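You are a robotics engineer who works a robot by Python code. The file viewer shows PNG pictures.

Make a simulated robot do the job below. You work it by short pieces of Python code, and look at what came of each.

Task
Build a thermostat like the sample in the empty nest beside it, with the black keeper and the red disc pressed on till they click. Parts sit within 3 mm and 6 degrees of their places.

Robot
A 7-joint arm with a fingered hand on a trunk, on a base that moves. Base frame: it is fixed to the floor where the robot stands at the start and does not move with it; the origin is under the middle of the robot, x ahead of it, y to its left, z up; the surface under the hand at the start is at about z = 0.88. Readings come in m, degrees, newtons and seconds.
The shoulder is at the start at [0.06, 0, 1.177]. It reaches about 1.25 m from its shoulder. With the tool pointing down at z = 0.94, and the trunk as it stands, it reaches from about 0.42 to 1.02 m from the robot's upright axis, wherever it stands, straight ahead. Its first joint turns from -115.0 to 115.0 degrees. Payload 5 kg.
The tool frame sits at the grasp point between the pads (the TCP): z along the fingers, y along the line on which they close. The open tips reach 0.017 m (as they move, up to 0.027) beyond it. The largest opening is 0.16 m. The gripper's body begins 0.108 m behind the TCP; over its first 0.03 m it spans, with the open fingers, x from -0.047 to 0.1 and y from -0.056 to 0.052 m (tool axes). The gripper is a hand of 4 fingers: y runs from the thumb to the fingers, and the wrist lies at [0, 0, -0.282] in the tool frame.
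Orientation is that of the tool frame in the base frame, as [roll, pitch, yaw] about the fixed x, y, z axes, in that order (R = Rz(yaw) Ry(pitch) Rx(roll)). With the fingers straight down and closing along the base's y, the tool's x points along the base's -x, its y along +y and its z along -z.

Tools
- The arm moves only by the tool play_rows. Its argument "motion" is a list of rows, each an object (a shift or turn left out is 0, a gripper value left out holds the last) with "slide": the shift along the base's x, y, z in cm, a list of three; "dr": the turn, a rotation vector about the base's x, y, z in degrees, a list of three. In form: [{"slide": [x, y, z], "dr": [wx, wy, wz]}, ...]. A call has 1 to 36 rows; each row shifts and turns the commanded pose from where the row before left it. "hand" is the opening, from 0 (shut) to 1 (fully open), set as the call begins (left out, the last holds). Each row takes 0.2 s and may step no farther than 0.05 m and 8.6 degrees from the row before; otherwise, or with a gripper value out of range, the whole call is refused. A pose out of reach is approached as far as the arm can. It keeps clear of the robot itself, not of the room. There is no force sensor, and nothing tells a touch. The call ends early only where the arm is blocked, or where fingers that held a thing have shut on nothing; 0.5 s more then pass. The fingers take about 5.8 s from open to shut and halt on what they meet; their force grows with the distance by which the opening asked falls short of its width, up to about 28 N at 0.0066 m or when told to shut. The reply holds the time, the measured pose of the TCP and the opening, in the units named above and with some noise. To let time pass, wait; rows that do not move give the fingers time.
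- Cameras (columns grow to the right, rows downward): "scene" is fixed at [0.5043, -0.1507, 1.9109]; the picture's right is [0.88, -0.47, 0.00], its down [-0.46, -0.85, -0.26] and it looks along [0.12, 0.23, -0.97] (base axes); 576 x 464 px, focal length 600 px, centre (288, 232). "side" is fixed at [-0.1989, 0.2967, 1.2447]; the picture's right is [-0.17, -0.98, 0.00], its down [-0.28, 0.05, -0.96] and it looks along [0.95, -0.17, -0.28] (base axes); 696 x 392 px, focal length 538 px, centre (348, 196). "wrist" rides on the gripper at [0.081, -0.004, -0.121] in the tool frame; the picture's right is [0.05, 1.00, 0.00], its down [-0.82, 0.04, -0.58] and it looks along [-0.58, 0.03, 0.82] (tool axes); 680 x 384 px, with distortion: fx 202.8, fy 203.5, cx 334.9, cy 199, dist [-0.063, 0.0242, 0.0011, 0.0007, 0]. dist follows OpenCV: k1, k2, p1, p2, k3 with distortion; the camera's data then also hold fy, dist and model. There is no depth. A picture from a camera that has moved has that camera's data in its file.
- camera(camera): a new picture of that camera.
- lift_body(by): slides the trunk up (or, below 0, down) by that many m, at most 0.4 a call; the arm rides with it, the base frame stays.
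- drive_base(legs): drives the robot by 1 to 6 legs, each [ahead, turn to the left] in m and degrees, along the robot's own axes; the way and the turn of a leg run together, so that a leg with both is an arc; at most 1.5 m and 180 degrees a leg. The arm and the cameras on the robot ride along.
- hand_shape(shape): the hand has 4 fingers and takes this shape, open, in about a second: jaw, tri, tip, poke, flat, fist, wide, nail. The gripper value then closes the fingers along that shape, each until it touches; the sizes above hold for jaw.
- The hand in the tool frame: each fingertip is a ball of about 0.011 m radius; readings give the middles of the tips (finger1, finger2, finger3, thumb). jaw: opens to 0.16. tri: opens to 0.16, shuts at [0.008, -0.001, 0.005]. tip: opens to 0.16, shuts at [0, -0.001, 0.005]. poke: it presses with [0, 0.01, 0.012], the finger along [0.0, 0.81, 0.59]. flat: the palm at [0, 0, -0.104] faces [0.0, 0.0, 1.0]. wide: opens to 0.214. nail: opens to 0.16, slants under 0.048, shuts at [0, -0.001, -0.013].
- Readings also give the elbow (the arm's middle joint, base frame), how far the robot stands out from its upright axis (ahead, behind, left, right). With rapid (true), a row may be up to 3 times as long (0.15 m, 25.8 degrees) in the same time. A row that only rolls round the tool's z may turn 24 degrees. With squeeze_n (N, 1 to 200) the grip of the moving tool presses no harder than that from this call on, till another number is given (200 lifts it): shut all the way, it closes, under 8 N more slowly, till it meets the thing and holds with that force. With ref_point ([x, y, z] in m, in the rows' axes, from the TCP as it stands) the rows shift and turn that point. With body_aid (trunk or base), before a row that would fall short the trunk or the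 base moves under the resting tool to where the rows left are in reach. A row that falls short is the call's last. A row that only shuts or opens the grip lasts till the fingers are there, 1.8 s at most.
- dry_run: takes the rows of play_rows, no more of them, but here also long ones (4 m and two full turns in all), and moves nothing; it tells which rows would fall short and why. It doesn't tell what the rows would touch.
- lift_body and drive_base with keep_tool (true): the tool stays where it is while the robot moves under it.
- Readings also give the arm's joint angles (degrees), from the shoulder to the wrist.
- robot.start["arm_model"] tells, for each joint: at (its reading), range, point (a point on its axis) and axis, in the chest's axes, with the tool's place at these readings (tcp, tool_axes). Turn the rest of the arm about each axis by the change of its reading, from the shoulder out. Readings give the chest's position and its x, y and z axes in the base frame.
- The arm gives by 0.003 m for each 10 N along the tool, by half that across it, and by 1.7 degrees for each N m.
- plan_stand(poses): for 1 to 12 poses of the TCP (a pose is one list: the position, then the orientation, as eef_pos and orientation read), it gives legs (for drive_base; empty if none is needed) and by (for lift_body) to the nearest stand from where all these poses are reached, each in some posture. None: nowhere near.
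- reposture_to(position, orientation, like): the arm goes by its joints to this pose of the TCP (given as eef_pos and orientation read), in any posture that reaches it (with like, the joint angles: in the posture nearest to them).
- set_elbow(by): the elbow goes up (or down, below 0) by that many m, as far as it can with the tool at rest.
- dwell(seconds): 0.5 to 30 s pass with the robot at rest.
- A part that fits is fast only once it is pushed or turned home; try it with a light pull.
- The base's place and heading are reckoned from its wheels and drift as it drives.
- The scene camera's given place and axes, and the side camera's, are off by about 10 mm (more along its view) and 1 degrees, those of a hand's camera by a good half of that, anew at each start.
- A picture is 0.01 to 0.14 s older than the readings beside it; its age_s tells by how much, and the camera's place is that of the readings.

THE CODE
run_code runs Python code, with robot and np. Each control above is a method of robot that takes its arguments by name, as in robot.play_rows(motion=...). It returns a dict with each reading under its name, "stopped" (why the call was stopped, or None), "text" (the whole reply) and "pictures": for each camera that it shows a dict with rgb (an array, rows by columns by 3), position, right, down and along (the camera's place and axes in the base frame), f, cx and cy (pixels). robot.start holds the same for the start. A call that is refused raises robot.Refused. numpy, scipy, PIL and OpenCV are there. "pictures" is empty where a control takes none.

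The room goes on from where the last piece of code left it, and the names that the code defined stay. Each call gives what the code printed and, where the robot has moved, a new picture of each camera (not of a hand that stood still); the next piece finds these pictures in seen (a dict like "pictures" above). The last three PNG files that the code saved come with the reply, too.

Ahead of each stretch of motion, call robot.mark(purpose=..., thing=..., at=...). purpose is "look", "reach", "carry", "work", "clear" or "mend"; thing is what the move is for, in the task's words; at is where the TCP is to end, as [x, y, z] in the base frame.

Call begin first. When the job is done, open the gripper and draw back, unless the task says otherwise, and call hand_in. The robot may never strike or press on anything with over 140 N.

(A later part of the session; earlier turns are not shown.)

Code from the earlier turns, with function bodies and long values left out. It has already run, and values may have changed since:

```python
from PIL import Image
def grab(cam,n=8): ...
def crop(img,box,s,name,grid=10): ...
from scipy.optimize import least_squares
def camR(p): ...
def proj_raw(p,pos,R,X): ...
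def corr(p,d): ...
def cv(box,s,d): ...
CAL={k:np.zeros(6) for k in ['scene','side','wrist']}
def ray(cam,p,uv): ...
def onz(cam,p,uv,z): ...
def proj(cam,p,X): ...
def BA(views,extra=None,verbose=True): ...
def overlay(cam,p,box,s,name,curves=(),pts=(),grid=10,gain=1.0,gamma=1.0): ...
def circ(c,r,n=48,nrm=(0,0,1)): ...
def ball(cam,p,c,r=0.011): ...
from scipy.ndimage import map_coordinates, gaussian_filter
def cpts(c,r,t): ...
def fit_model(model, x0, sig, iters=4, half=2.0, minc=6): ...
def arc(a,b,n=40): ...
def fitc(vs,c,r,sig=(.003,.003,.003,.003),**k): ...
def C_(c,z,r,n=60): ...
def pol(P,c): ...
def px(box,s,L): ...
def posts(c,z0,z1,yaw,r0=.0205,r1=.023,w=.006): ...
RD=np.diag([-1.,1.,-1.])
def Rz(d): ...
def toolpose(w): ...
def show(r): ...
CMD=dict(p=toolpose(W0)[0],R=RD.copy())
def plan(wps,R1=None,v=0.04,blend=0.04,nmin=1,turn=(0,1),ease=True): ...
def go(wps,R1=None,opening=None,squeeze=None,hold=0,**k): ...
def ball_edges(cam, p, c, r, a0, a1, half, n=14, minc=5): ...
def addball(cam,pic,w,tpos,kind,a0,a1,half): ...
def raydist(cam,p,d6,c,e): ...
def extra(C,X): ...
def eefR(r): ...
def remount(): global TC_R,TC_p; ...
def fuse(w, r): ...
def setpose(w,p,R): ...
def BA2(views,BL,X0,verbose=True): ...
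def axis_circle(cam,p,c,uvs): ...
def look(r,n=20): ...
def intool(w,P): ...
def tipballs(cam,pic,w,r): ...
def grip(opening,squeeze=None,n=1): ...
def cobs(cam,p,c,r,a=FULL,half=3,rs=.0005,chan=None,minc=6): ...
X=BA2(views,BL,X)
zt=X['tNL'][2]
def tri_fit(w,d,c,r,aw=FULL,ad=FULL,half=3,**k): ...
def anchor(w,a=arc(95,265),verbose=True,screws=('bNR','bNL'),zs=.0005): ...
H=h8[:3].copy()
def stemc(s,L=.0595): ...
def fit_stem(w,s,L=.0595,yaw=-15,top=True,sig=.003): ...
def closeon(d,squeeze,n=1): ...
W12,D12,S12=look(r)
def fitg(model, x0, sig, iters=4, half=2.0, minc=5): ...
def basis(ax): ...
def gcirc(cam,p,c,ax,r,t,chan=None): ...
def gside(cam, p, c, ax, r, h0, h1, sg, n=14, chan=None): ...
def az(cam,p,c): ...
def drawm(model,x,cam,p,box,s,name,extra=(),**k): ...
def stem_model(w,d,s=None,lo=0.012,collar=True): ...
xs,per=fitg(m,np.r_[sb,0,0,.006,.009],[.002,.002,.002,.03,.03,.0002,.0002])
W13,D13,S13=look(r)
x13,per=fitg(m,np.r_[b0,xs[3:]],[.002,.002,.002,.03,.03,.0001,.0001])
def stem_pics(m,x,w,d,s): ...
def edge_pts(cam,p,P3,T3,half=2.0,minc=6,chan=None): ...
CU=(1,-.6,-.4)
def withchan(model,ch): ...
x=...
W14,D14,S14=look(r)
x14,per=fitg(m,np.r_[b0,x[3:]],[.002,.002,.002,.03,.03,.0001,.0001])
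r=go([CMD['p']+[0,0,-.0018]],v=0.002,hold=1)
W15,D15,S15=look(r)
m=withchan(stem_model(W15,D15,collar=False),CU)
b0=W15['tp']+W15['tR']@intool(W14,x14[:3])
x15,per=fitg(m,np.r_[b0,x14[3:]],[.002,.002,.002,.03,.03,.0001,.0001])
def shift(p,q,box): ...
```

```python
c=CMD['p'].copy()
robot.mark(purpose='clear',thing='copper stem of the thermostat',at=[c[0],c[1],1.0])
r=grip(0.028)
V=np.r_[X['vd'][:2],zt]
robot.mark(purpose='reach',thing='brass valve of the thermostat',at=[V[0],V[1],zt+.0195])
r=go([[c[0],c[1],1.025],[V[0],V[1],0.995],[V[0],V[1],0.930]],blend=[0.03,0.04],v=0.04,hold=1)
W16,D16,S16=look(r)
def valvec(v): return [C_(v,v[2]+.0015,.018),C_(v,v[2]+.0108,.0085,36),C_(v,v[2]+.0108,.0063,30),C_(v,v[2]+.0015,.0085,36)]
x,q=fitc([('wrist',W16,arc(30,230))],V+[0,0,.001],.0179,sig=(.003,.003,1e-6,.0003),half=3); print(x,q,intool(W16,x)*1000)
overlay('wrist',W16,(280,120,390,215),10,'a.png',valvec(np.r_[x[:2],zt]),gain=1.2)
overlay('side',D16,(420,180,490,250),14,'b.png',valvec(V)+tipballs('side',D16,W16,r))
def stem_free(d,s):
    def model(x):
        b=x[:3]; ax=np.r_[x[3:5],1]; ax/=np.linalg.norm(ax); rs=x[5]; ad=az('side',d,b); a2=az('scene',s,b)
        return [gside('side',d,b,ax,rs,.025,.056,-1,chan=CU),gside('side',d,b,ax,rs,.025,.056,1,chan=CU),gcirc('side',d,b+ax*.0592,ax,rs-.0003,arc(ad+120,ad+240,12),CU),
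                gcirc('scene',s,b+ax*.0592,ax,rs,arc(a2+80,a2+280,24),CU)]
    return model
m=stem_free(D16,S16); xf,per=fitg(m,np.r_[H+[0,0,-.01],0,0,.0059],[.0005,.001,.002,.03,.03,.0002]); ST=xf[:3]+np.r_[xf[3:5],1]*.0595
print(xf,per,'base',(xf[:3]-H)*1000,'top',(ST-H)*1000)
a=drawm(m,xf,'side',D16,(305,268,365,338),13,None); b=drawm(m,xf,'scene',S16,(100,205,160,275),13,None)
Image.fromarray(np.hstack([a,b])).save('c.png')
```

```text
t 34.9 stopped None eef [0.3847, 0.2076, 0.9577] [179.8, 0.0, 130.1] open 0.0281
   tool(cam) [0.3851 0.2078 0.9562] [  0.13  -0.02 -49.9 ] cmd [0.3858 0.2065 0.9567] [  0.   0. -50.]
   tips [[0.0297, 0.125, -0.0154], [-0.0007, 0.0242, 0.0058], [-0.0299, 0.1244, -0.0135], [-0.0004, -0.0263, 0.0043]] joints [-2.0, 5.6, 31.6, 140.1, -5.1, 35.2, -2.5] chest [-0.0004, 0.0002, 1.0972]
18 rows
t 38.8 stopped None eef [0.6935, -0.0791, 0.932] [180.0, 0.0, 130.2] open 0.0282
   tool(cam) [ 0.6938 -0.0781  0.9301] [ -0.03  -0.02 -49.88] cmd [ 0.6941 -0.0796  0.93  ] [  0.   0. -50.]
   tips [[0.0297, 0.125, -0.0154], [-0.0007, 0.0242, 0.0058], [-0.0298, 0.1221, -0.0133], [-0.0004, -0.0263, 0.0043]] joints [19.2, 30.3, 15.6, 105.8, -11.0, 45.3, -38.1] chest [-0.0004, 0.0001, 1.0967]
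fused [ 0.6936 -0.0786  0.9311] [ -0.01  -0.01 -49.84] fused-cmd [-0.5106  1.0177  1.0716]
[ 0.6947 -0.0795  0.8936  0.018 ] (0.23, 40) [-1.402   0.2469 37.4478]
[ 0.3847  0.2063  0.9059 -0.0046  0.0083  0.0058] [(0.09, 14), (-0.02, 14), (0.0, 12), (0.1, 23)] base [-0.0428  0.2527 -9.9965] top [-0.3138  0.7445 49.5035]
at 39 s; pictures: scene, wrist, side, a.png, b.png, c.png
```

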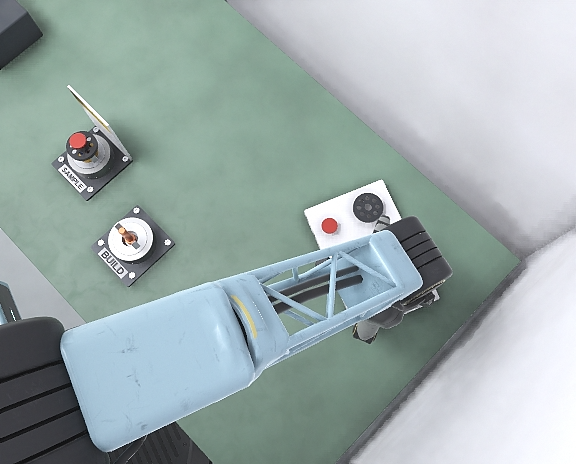

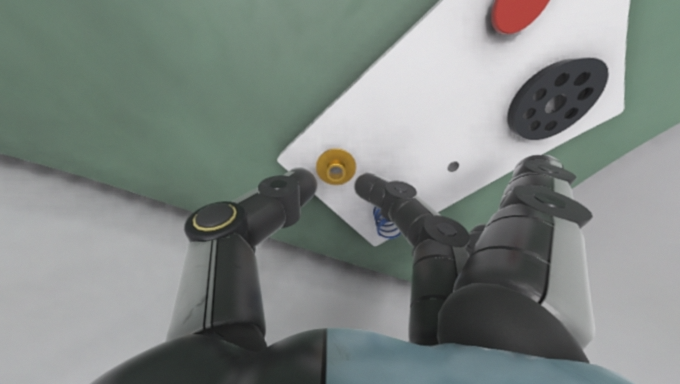

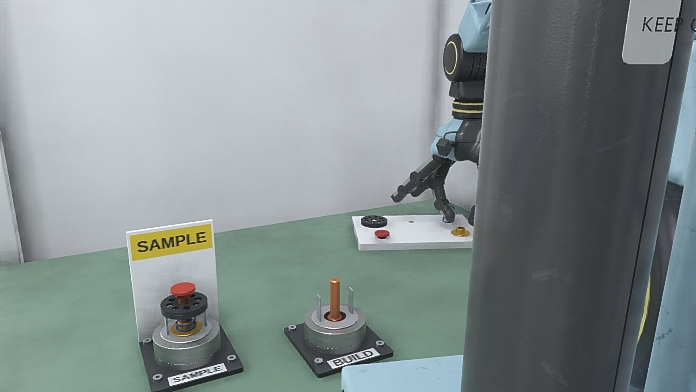

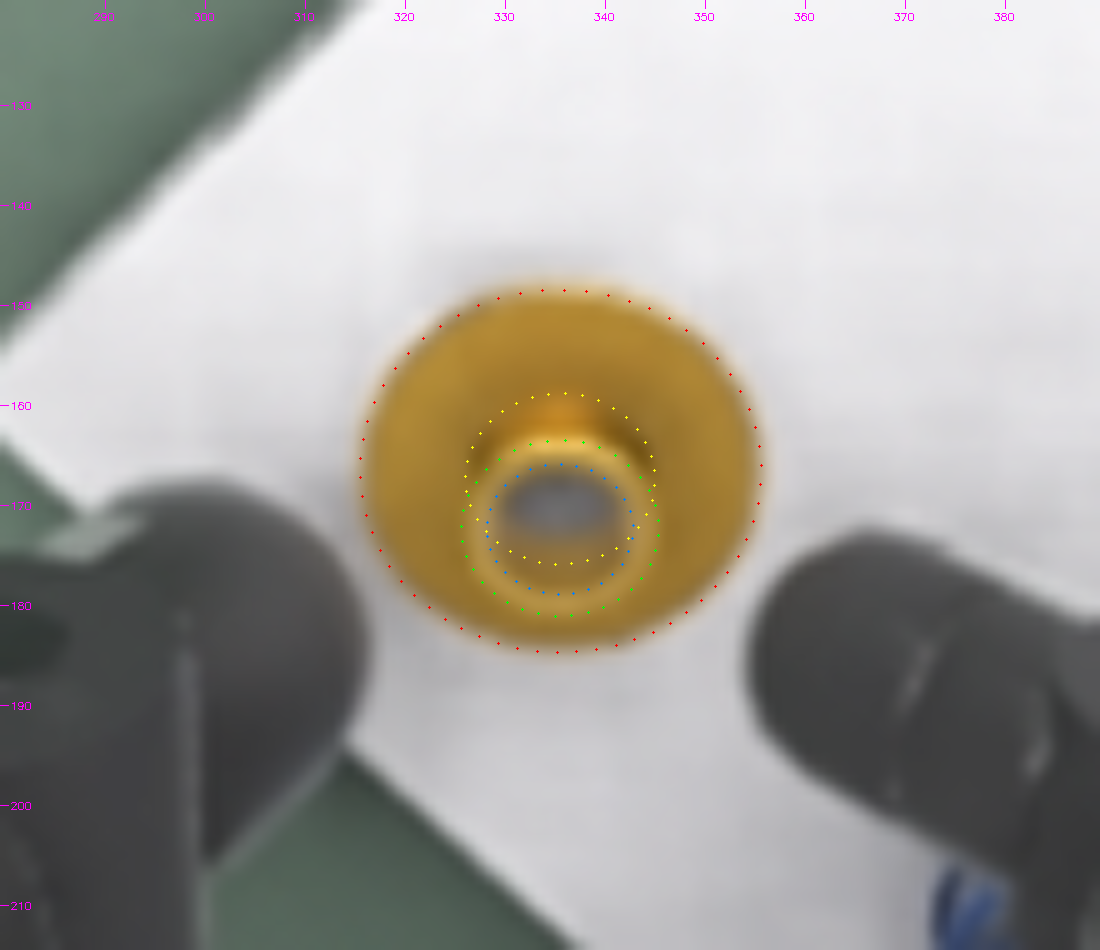

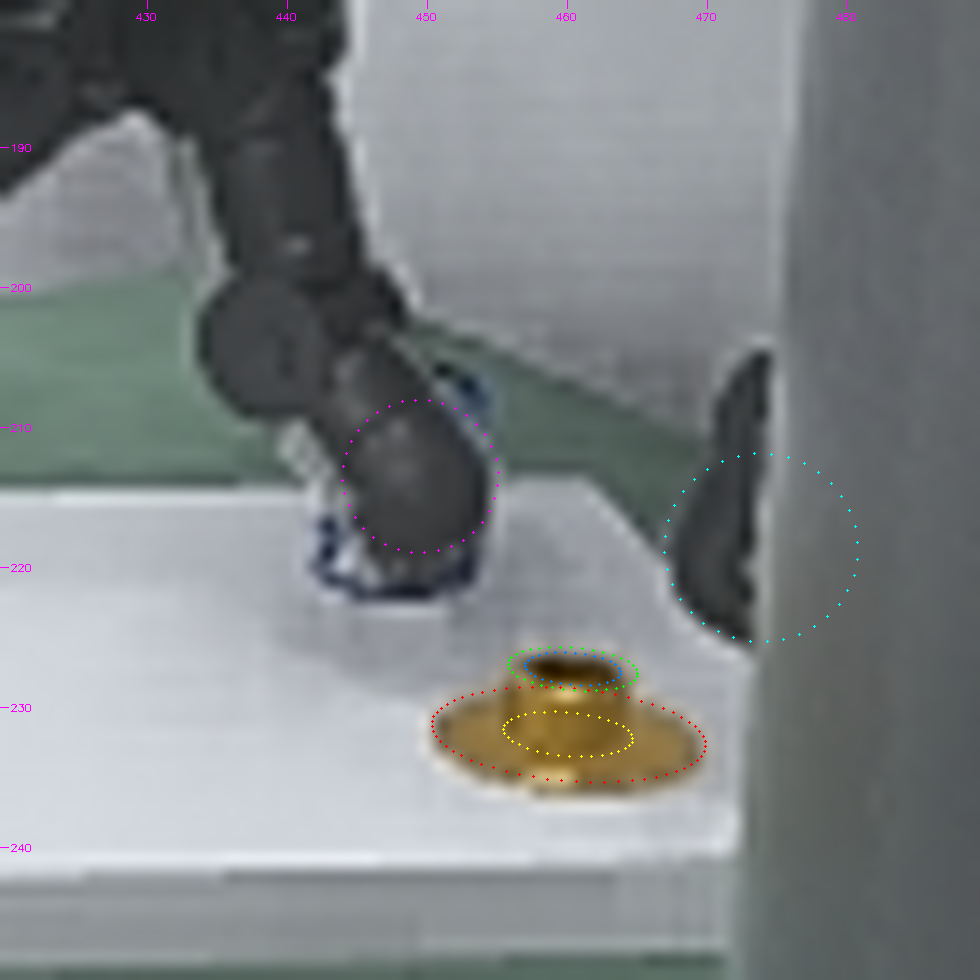

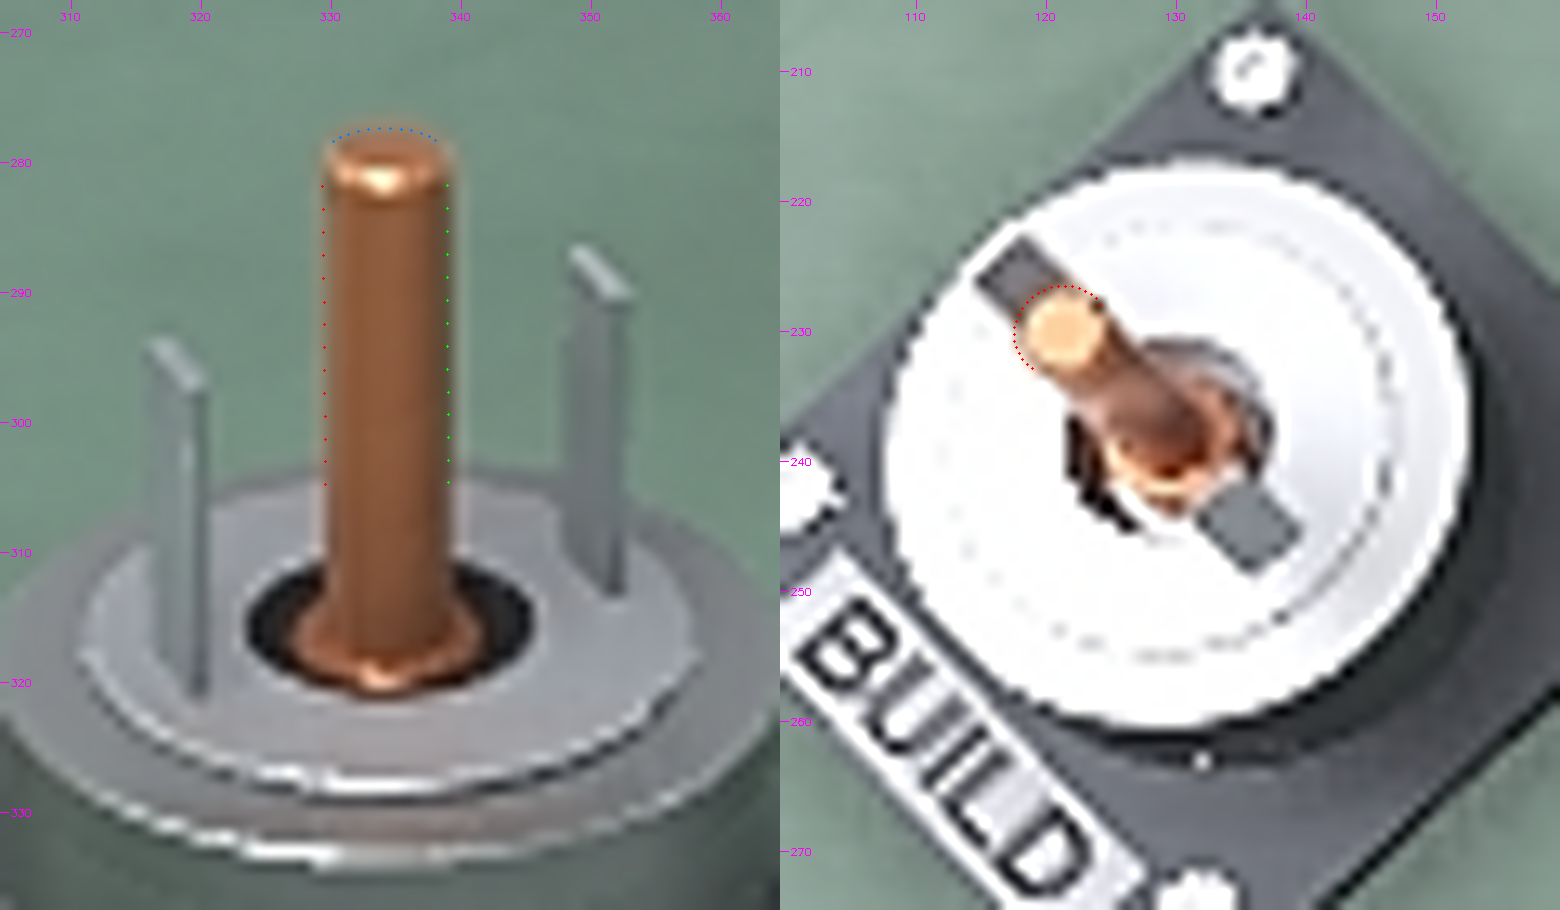

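```python
def anchor_tray(w,verbose=True):
    Cn=[X[k] for k in ['tNL','tFL','tFR','tNR']]; ctr=np.mean(Cn,0); L=[]
    for i in range(4):
        a,b=Cn[i],Cn[(i+1)%4]; t=np.linspace(.03,.97,60)[:,None]; P=a+(b-a)*t; u=(b-a)/np.linalg.norm(b-a); n=np.array([-u[1],u[0],0]); n*=np.sign(n@(ctr-a))
        o,Rc=corr(w,CAL['wrist']); ok=((P-o)@Rc)[:,2]>0.03
        for sg in (1,-1):
            uv=proj('wrist',w,P+sg*n*.005); ins=(uv[:,0]>5)&(uv[:,0]<674)&(uv[:,1]>5)&(uv[:,1]<378); ok&=ins
            ij=np.clip(np.round(uv).astype(int),0,[679,383]); col=w['rgb'][ij[:,1],ij[:,0]].astype(float)
            ok&=(col.mean(1)>150) if sg==1 else (col[:,1]-col[:,0]>8)
        if ok.sum()>3: L.append((P[ok],u))
    x,per=fitg(lambda x:[('wrist',w,P+x,P+x+u*1e-4,(1/3,1/3,1/3)) for P,u in L],[0,0,0],[.002,.002,.001],half=3)
    setpose(w,w['tp']-x,w['tR'])
    if verbose: print('tray anchor',x*1000,per,'true',w['tp'],'true-cmd',(w['tp']-CMD['p'])*1000)
anchor_tray(W16)
x,q=fitc([('wrist',W16)],V+[0,0,.001],.0179,sig=(.003,.003,1e-6,.0003),half=3); print(x,q,intool(W16,x)*1000)
d=x[:2]-W16['tp'][:2]
r=go([np.r_[CMD['p'][:2]+0.6*d,zt+.0195]],v=0.006,hold=1)
W17,D17,S17=look(r); anchor_tray(W17)
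x,q=fitc([('wrist',W17,arc(70,190)),('wrist',W17,arc(275,345))],V+[0,0,.001],.0179,sig=(.003,.003,1e-6,.0003),half=3); print(x,q,intool(W17,x)*1000)
overlay('wrist',W17,(280,130,390,225),10,'a.png',valvec(np.r_[x[:2],zt])+tipballs('wrist',W17,W17,r),gain=1.2)
overlay('side',D17,(425,195,485,250),16,'b.png',valvec(V)+tipballs('side',D17,W17,r))
```

```text
tray anchor [0.0875 0.1993 0.8948] [(0.09, 28), (-0.11, 31), (0.11, 29), (-0.18, 24)] true [ 0.6935 -0.0788  0.9302] true-cmd [-0.5981  0.8184  0.1768]
[ 0.6944 -0.0795  0.8936  0.0179] (0.19, 60) [-1.0237  0.2106 36.553 ]
6 rows
t 40.0 stopped None eef [0.6931, -0.0798, 0.9143] [179.9, 0.0, 130.1] open 0.0282
   tool(cam) [ 0.6949 -0.0784  0.9136] [  0.19   0.03 -49.83] cmd [ 0.6946 -0.08    0.9121] [  0.   0. -50.]
   tips [[0.0297, 0.125, -0.0154], [-0.0007, 0.0242, 0.0058], [-0.0298, 0.1221, -0.0133], [-0.0004, -0.0263, 0.0043]] joints [18.9, 31.7, 15.2, 106.1, -11.4, 43.6, -37.7] chest [-0.0003, 0.0001, 1.0967]
fused [ 0.694  -0.0791  0.9139] [  0.14  -0.01 -49.87] fused-cmd [-0.6359  0.9124  1.8066]
tray anchor [-0.7247  0.6035  0.6145] [(-0.01, 24), (0.0, 20), (-0.07, 29)] true [ 0.6947 -0.0797  0.9133] true-cmd [0.0888 0.309  1.1921]
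[ 0.6942 -0.0797  0.8936  0.0179] (0.26, 80) [ 0.3592 -0.469  19.6915]
at 40 s; pictures: scene, wrist, side, a.png, b.png
```

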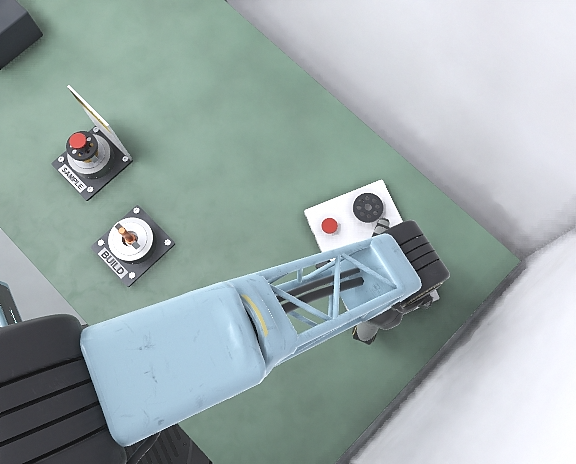

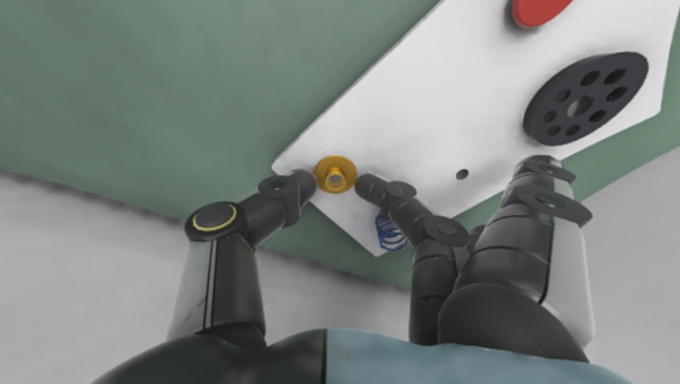

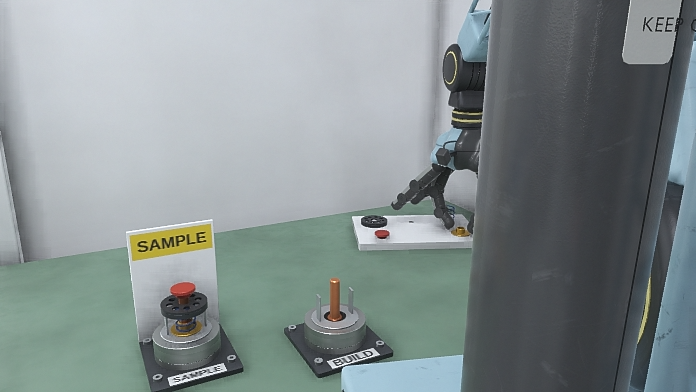

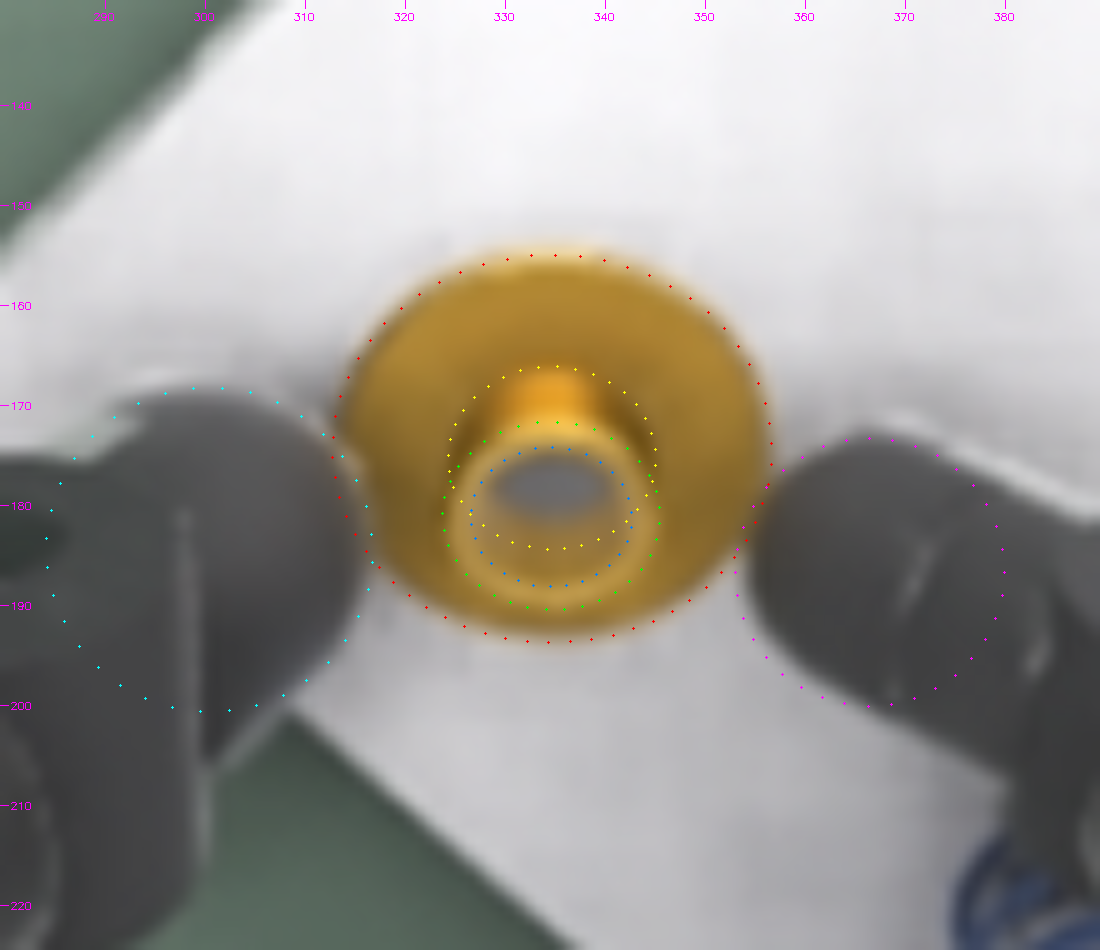

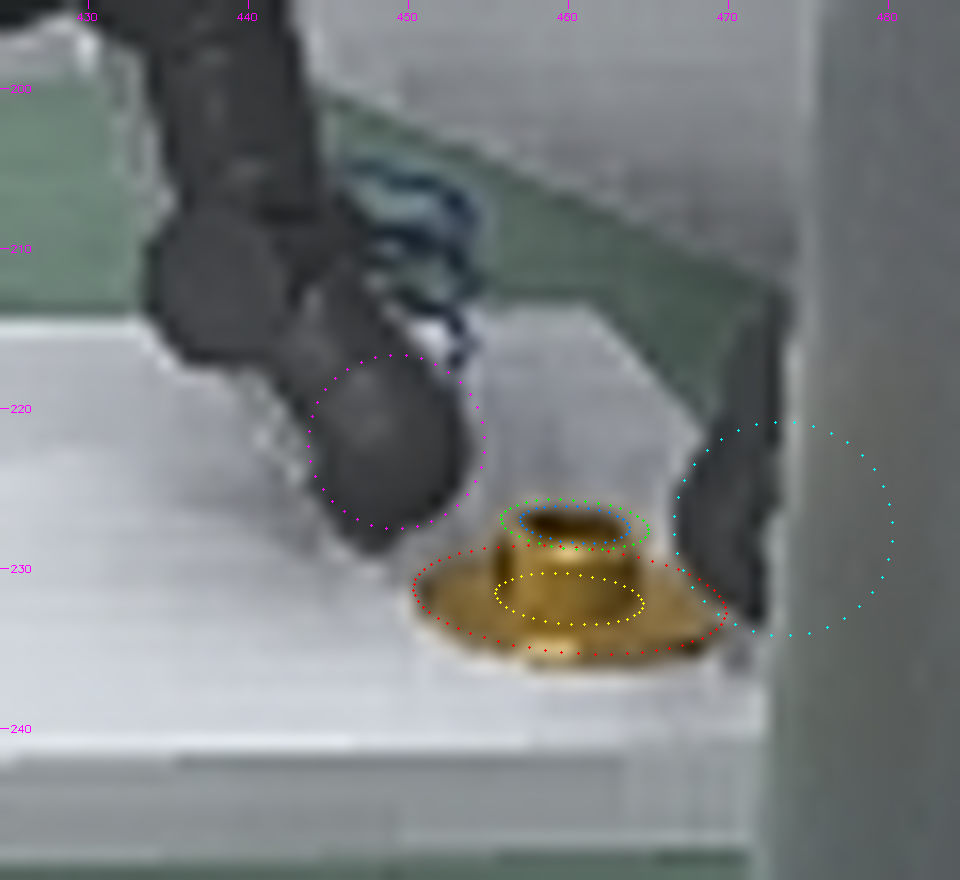

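```python
r=closeon([0,0,-.0007],7,5)
W18,D18,S18=look(r); anchor_tray(W18)
x,q=fitc([('wrist',W18,arc(80,180)),('wrist',W18,arc(285,335))],V+[0,0,.001],.0179,sig=(.003,.003,1e-6,.0003),half=3); print(x,q,intool(W18,x)*1000)
overlay('wrist',W18,(280,130,390,225),10,'a.png',valvec(np.r_[x[:2],zt])+tipballs('wrist',W18,W18,r),gain=1.2)
overlay('side',D18,(425,195,485,250),16,'b.png',valvec(V)+tipballs('side',D18,W18,r))
```

```text
t 42.4 stopped None eef [0.6944, -0.0789, 0.9138] [179.9, 0.0, 130.1] open 0.0139
   tool(cam) [ 0.6934 -0.0784  0.9127] [  0.07  -0.14 -49.83] cmd [ 0.6946 -0.08    0.9114] [  0.   0. -50.]
   tips [[0.0296, 0.1062, 0.0003], [0.0001, 0.0166, 0.0068], [-0.0307, 0.1023, 0.0019], [-0.0006, -0.0205, 0.0043]] joints [18.9, 31.7, 15.2, 106.2, -11.5, 43.4, -37.7] chest [-0.0003, 0.0001, 1.0967]
fused [ 0.6939 -0.0787  0.9133] [  0.08  -0.09 -49.87] fused-cmd [-0.7262  1.379   1.8466]
tray anchor [-0.1644  0.3947  0.7062] [(0.0, 18), (0.01, 9), (-0.01, 32)] true [ 0.6941 -0.079   0.9126] true-cmd [-0.5618  0.9843  1.1403]
[ 0.693  -0.0812  0.8936  0.018 ] (0.29, 79) [-0.9485 -2.297  18.9367]
at 42 s; pictures: scene, wrist, side, a.png, b.png
```

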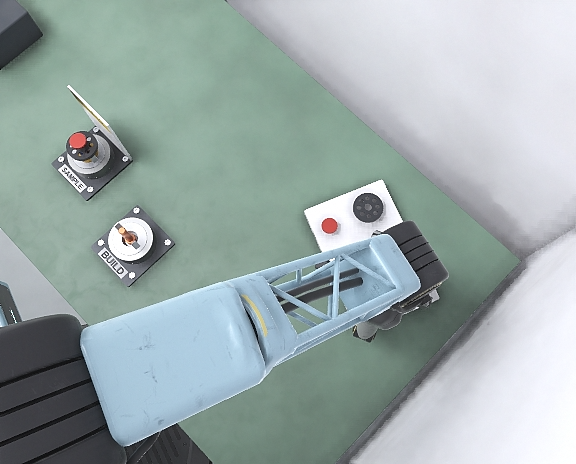

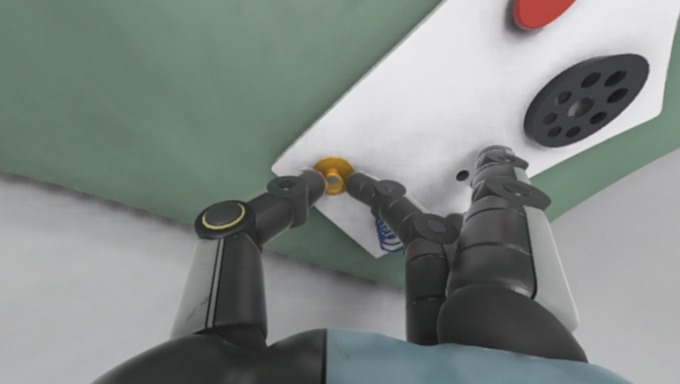

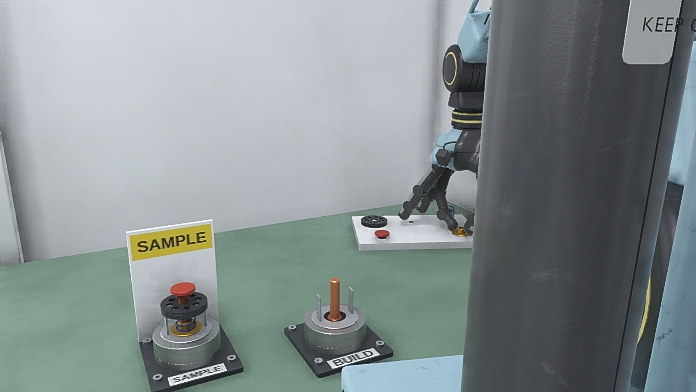

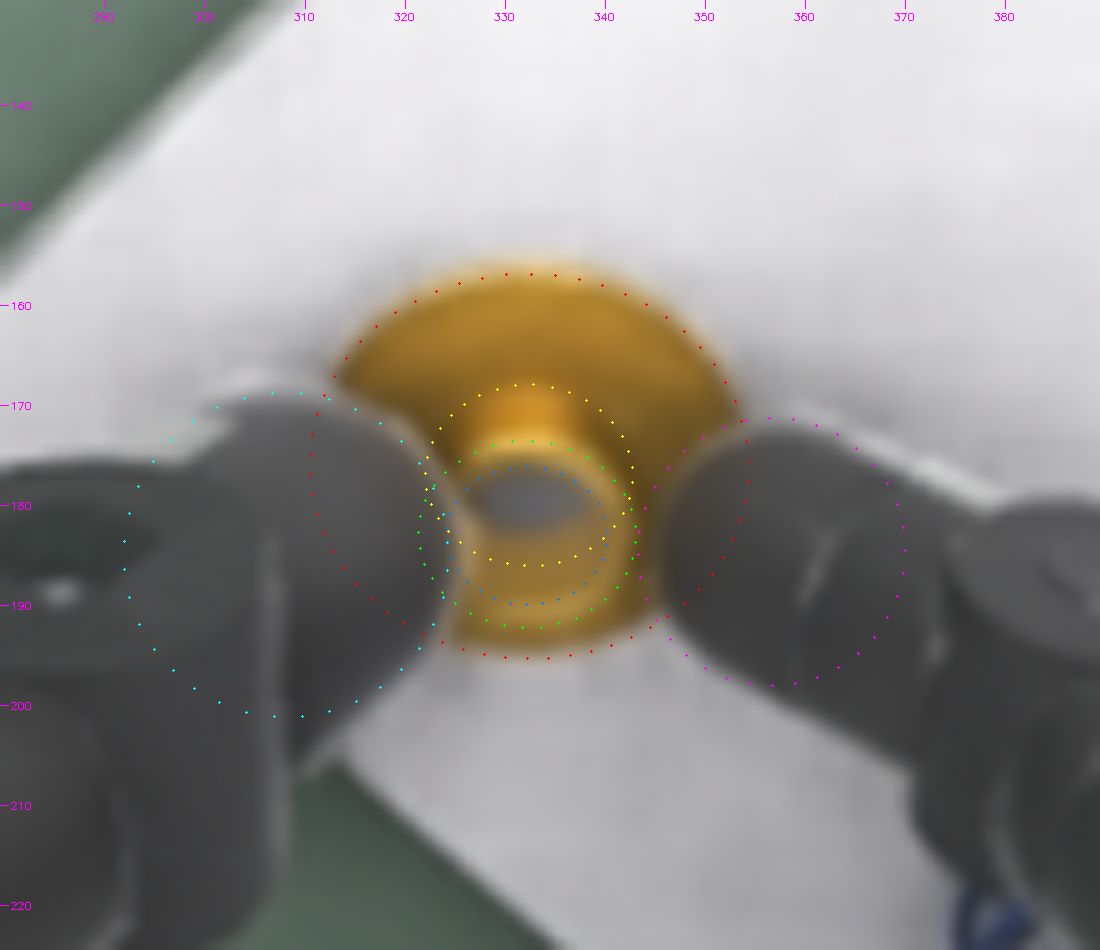

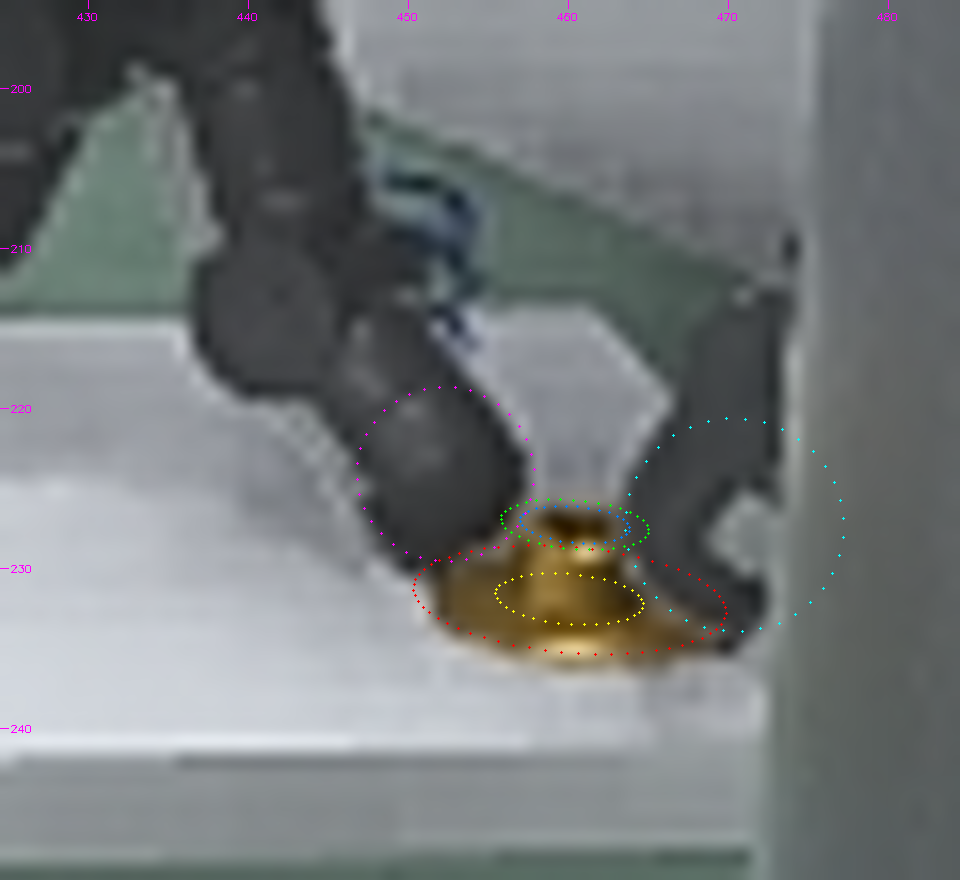

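```python
robot.mark(purpose='carry',thing='brass valve of the thermostat',at=[H[0],H[1],H[2]+.02])
r=go([CMD['p']+[0,0,.008]],v=0.004)
W19,D19,S19=look(r); anchor_tray(W19)
vb=W19['tp']+W19['tR']@np.array([-.00095,-.0023,.01994])
print(shift(W18,W19,(322,154,344,166)),shift(W18,W19,(327,172,342,197)))
a=overlay('wrist',W18,(300,145,370,205),11,None,gain=1.2)
b=overlay('wrist',W19,(300,145,370,205),11,None,valvec(vb),gain=1.2)
Image.fromarray(np.hstack([a,b])).save('a.png')
overlay('side',D19,(425,195,485,250),16,'b.png',valvec(vb),gain=1.3)
```

```text
4 rows
t 43.8 stopped stopped in row 4: the held thing left the tool; the commanded pose is now the measured one eef [0.6945, -0.0802, 0.9206] [179.9, 0.0, 130.2] open 0.0
   tool(cam) [ 0.6946 -0.08    0.9202] [  0.12  -0.04 -49.82] cmd [ 0.6946 -0.08    0.9194] [  0.   0. -50.]
   tips [[0.0306, 0.124, -0.0134], [-0.0003, 0.0081, 0.007], [-0.0298, 0.1234, -0.013], [-0.0004, -0.0148, 0.004]] joints [19.1, 31.1, 15.3, 106.0, -11.2, 44.2, -38.0] chest [-0.0003, 0.0001, 1.0967]
fused [ 0.6945 -0.0801  0.9204] [  0.11  -0.04 -49.81] fused-cmd [-0.095  -0.0767  0.9688]
tray anchor [0.5237 0.0439 0.1408] [(0.11, 23), (-0.1, 29), (0.11, 9), (-0.09, 27)] true [ 0.694  -0.0802  0.9203] true-cmd [-0.6186 -0.1207  0.8281]
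[-2.3  -4.41] [ 1.74 -2.68]
at 44 s; pictures: scene, wrist, side, a.png, b.png
```

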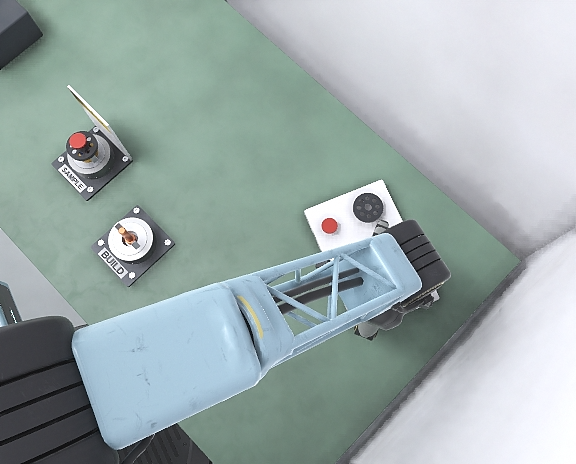

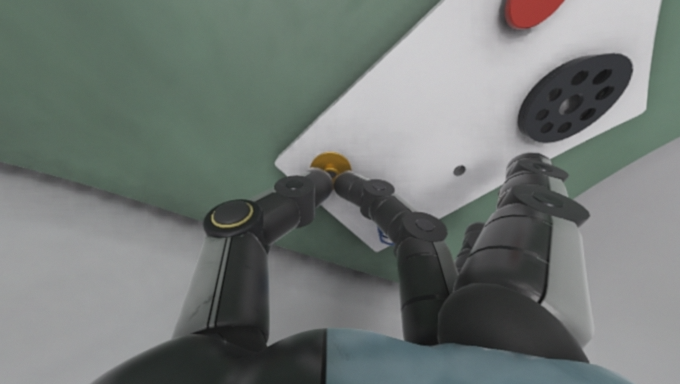

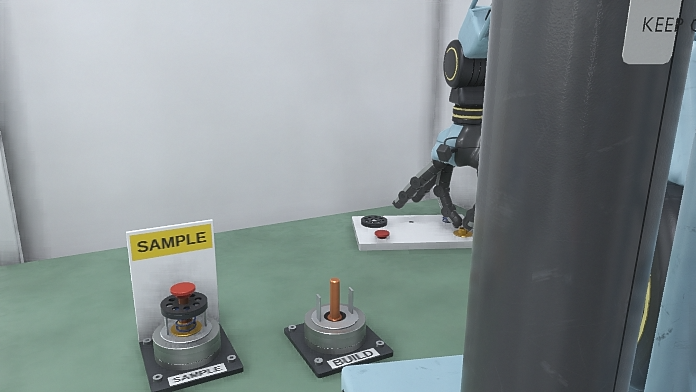

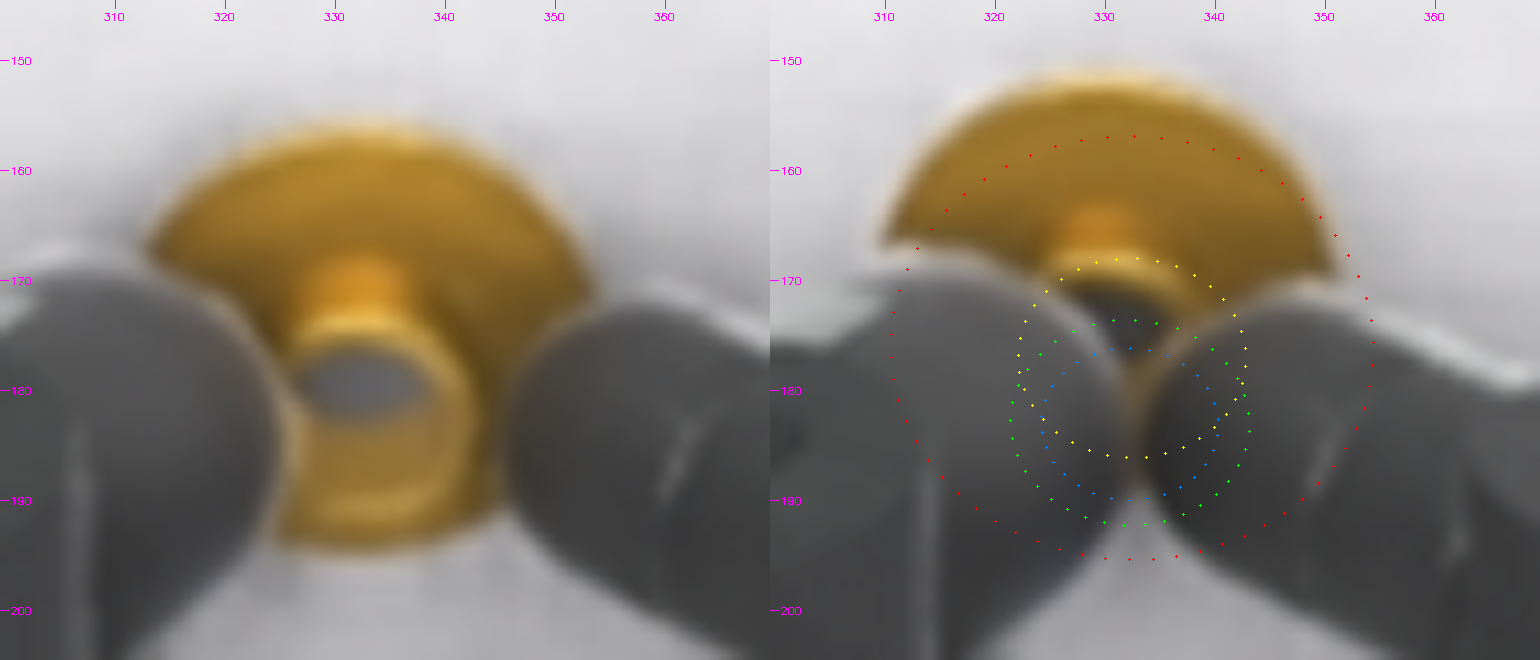

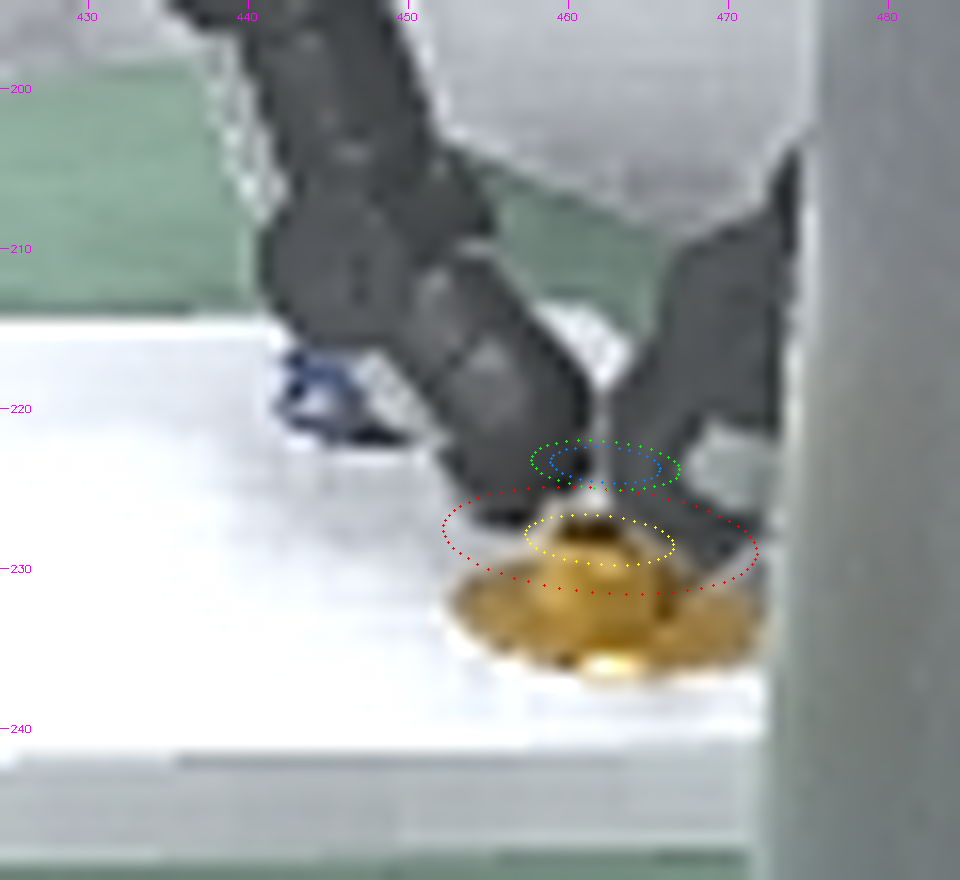

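```python
CMD['p']=np.array([0.6942,-0.0802,0.9203]); CMD['R']=W19['tR'].copy()
x,q=fitc([('wrist',W19,arc(60,200)),('side',D19,arc(90,230))],[.6915,-.0835,zt+.001],.0179,sig=(.003,.003,1e-6,.0003),half=3); print(x,q)
V=np.r_[x[:2],zt]
robot.mark(purpose='mend',thing='brass valve of the thermostat',at=[V[0],V[1],0.90])
r=go([[V[0],V[1],0.942]],Rz(-50)@RD,v=0.012)
r=robot.hand_shape(shape='nail'); show(r)
```

```text
[ 0.6911 -0.0835  0.8936  0.018 ] (0.51, 80)
3 rows
t 44.9 stopped None eef [0.6909, -0.0828, 0.9424] [179.9, 0.0, 130.1] open 0.0
   tool(cam) [ 0.6898 -0.0826  0.9403] [  0.13  -0.06 -49.93] cmd [ 0.6911 -0.0835  0.942 ] [  0.   0. -50.]
   tips [[0.0306, 0.1114, -0.0037], [0.001, 0.0074, 0.0074], [-0.0299, 0.1132, -0.0051], [-0.0007, -0.0134, 0.0043]] joints [19.8, 29.3, 15.7, 105.9, -10.6, 46.1, -38.8] chest [-0.0003, 0.0001, 1.0967]
t 45.8 stopped None eef [0.6909, -0.0828, 0.9423] [179.9, 0.0, 130.1] open 0.16
   tool(cam) [ 0.6898 -0.0826  0.9403] [  0.12  -0.04 -49.92] cmd [ 0.6911 -0.0835  0.942 ] [  0.   0. -50.]
   tips [[0.0299, 0.1234, -0.0146], [0.0001, 0.0844, 0.0089], [-0.0293, 0.1237, -0.0132], [0.0004, -0.0865, 0.0089]] joints [19.8, 29.3, 15.7, 105.8, -10.6, 46.1, -38.8] chest [-0.0003, 0.0001, 1.0967]
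at 46 s; pictures: scene, wrist, side
```

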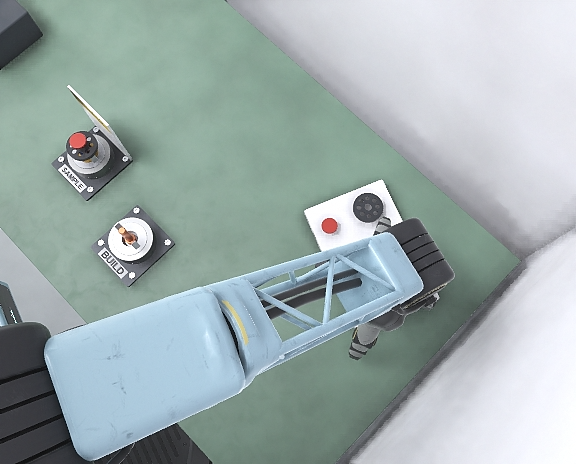

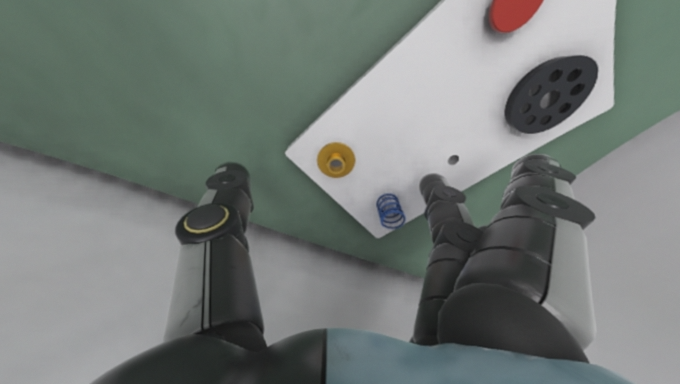

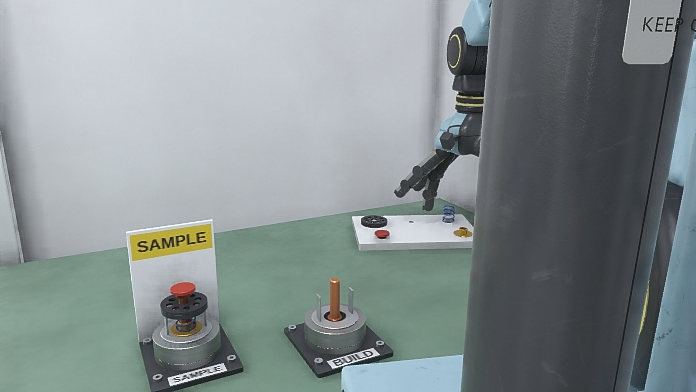

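```python
W20,D20,S20=look(r); anchor_tray(W20)
x,q=fitc([('wrist',W20)],V+[0,0,.001],.0179,sig=(.003,.003,1e-6,.0003),half=3); print(x,q,intool(W20,x)*1000)
V=np.r_[x[:2],zt]
r=go([[V[0],V[1],0.926]],opening=0.046,nmin=19)
W21,D21,S21=look(r); anchor_tray(W21); r21=r
x,q=fitc([('wrist',W21)],V+[0,0,.001],.0179,sig=(.003,.003,1e-6,.0003),half=3); print(x,q,intool(W21,x)*1000)
overlay('wrist',W21,(220,130,450,260),6,'a.png',valvec(np.r_[x[:2],zt])+tipballs('wrist',W21,W21,r),gain=1.2,gamma=.8)
overlay('side',D21,(410,170,490,250),13,'b.png',valvec(V)+tipballs('side',D21,W21,r),gain=1.2)
```

```text
fused [ 0.6903 -0.0827  0.9413] [  0.1   -0.04 -49.91] fused-cmd [-0.7231  0.7972 -0.7038]
tray anchor [-0.3692  0.8009  0.0074] [(0.06, 28), (-0.19, 32), (-0.0, 60), (-0.22, 27)] true [ 0.6907 -0.0835  0.9413] true-cmd [-0.3538 -0.0037 -0.7112]
[ 0.6906 -0.083   0.8936  0.0179] (0.12, 60) [ 0.4106  0.1543 47.6651]
19 rows
t 52.5 stopped None eef [0.6909, -0.0841, 0.9274] [179.9, 0.0, 130.1] open 0.0473
   tool(cam) [ 0.6904 -0.0832  0.9262] [  0.09  -0.04 -49.9 ] cmd [ 0.6906 -0.083   0.926 ] [  0.   0. -50.]
   tips [[0.0298, 0.1229, -0.0127], [-0.0004, 0.0335, -0.0122], [-0.0296, 0.1252, -0.0154], [-0.0001, -0.0359, -0.0136]] joints [19.6, 30.5, 15.4, 106.3, -11.0, 44.6, -38.6] chest [-0.0002, 0.0001, 1.0967]
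fused [ 0.6906 -0.0836  0.9268] [  0.09  -0.04 -49.9 ] fused-cmd [ 0.0115 -0.5892  0.8037]
tray anchor [-0.0166  0.2667  0.0356] [(0.1, 25), (-0.2, 24), (0.0, 43), (-0.2, 30)] true [ 0.6907 -0.0839  0.9268] true-cmd [ 0.0281 -0.8559  0.7681]
[ 0.6907 -0.0831  0.8936  0.0179] (0.21, 60) [ 0.6167  0.4985 33.1449]
at 53 s; pictures: scene, wrist, side, a.png, b.png
```

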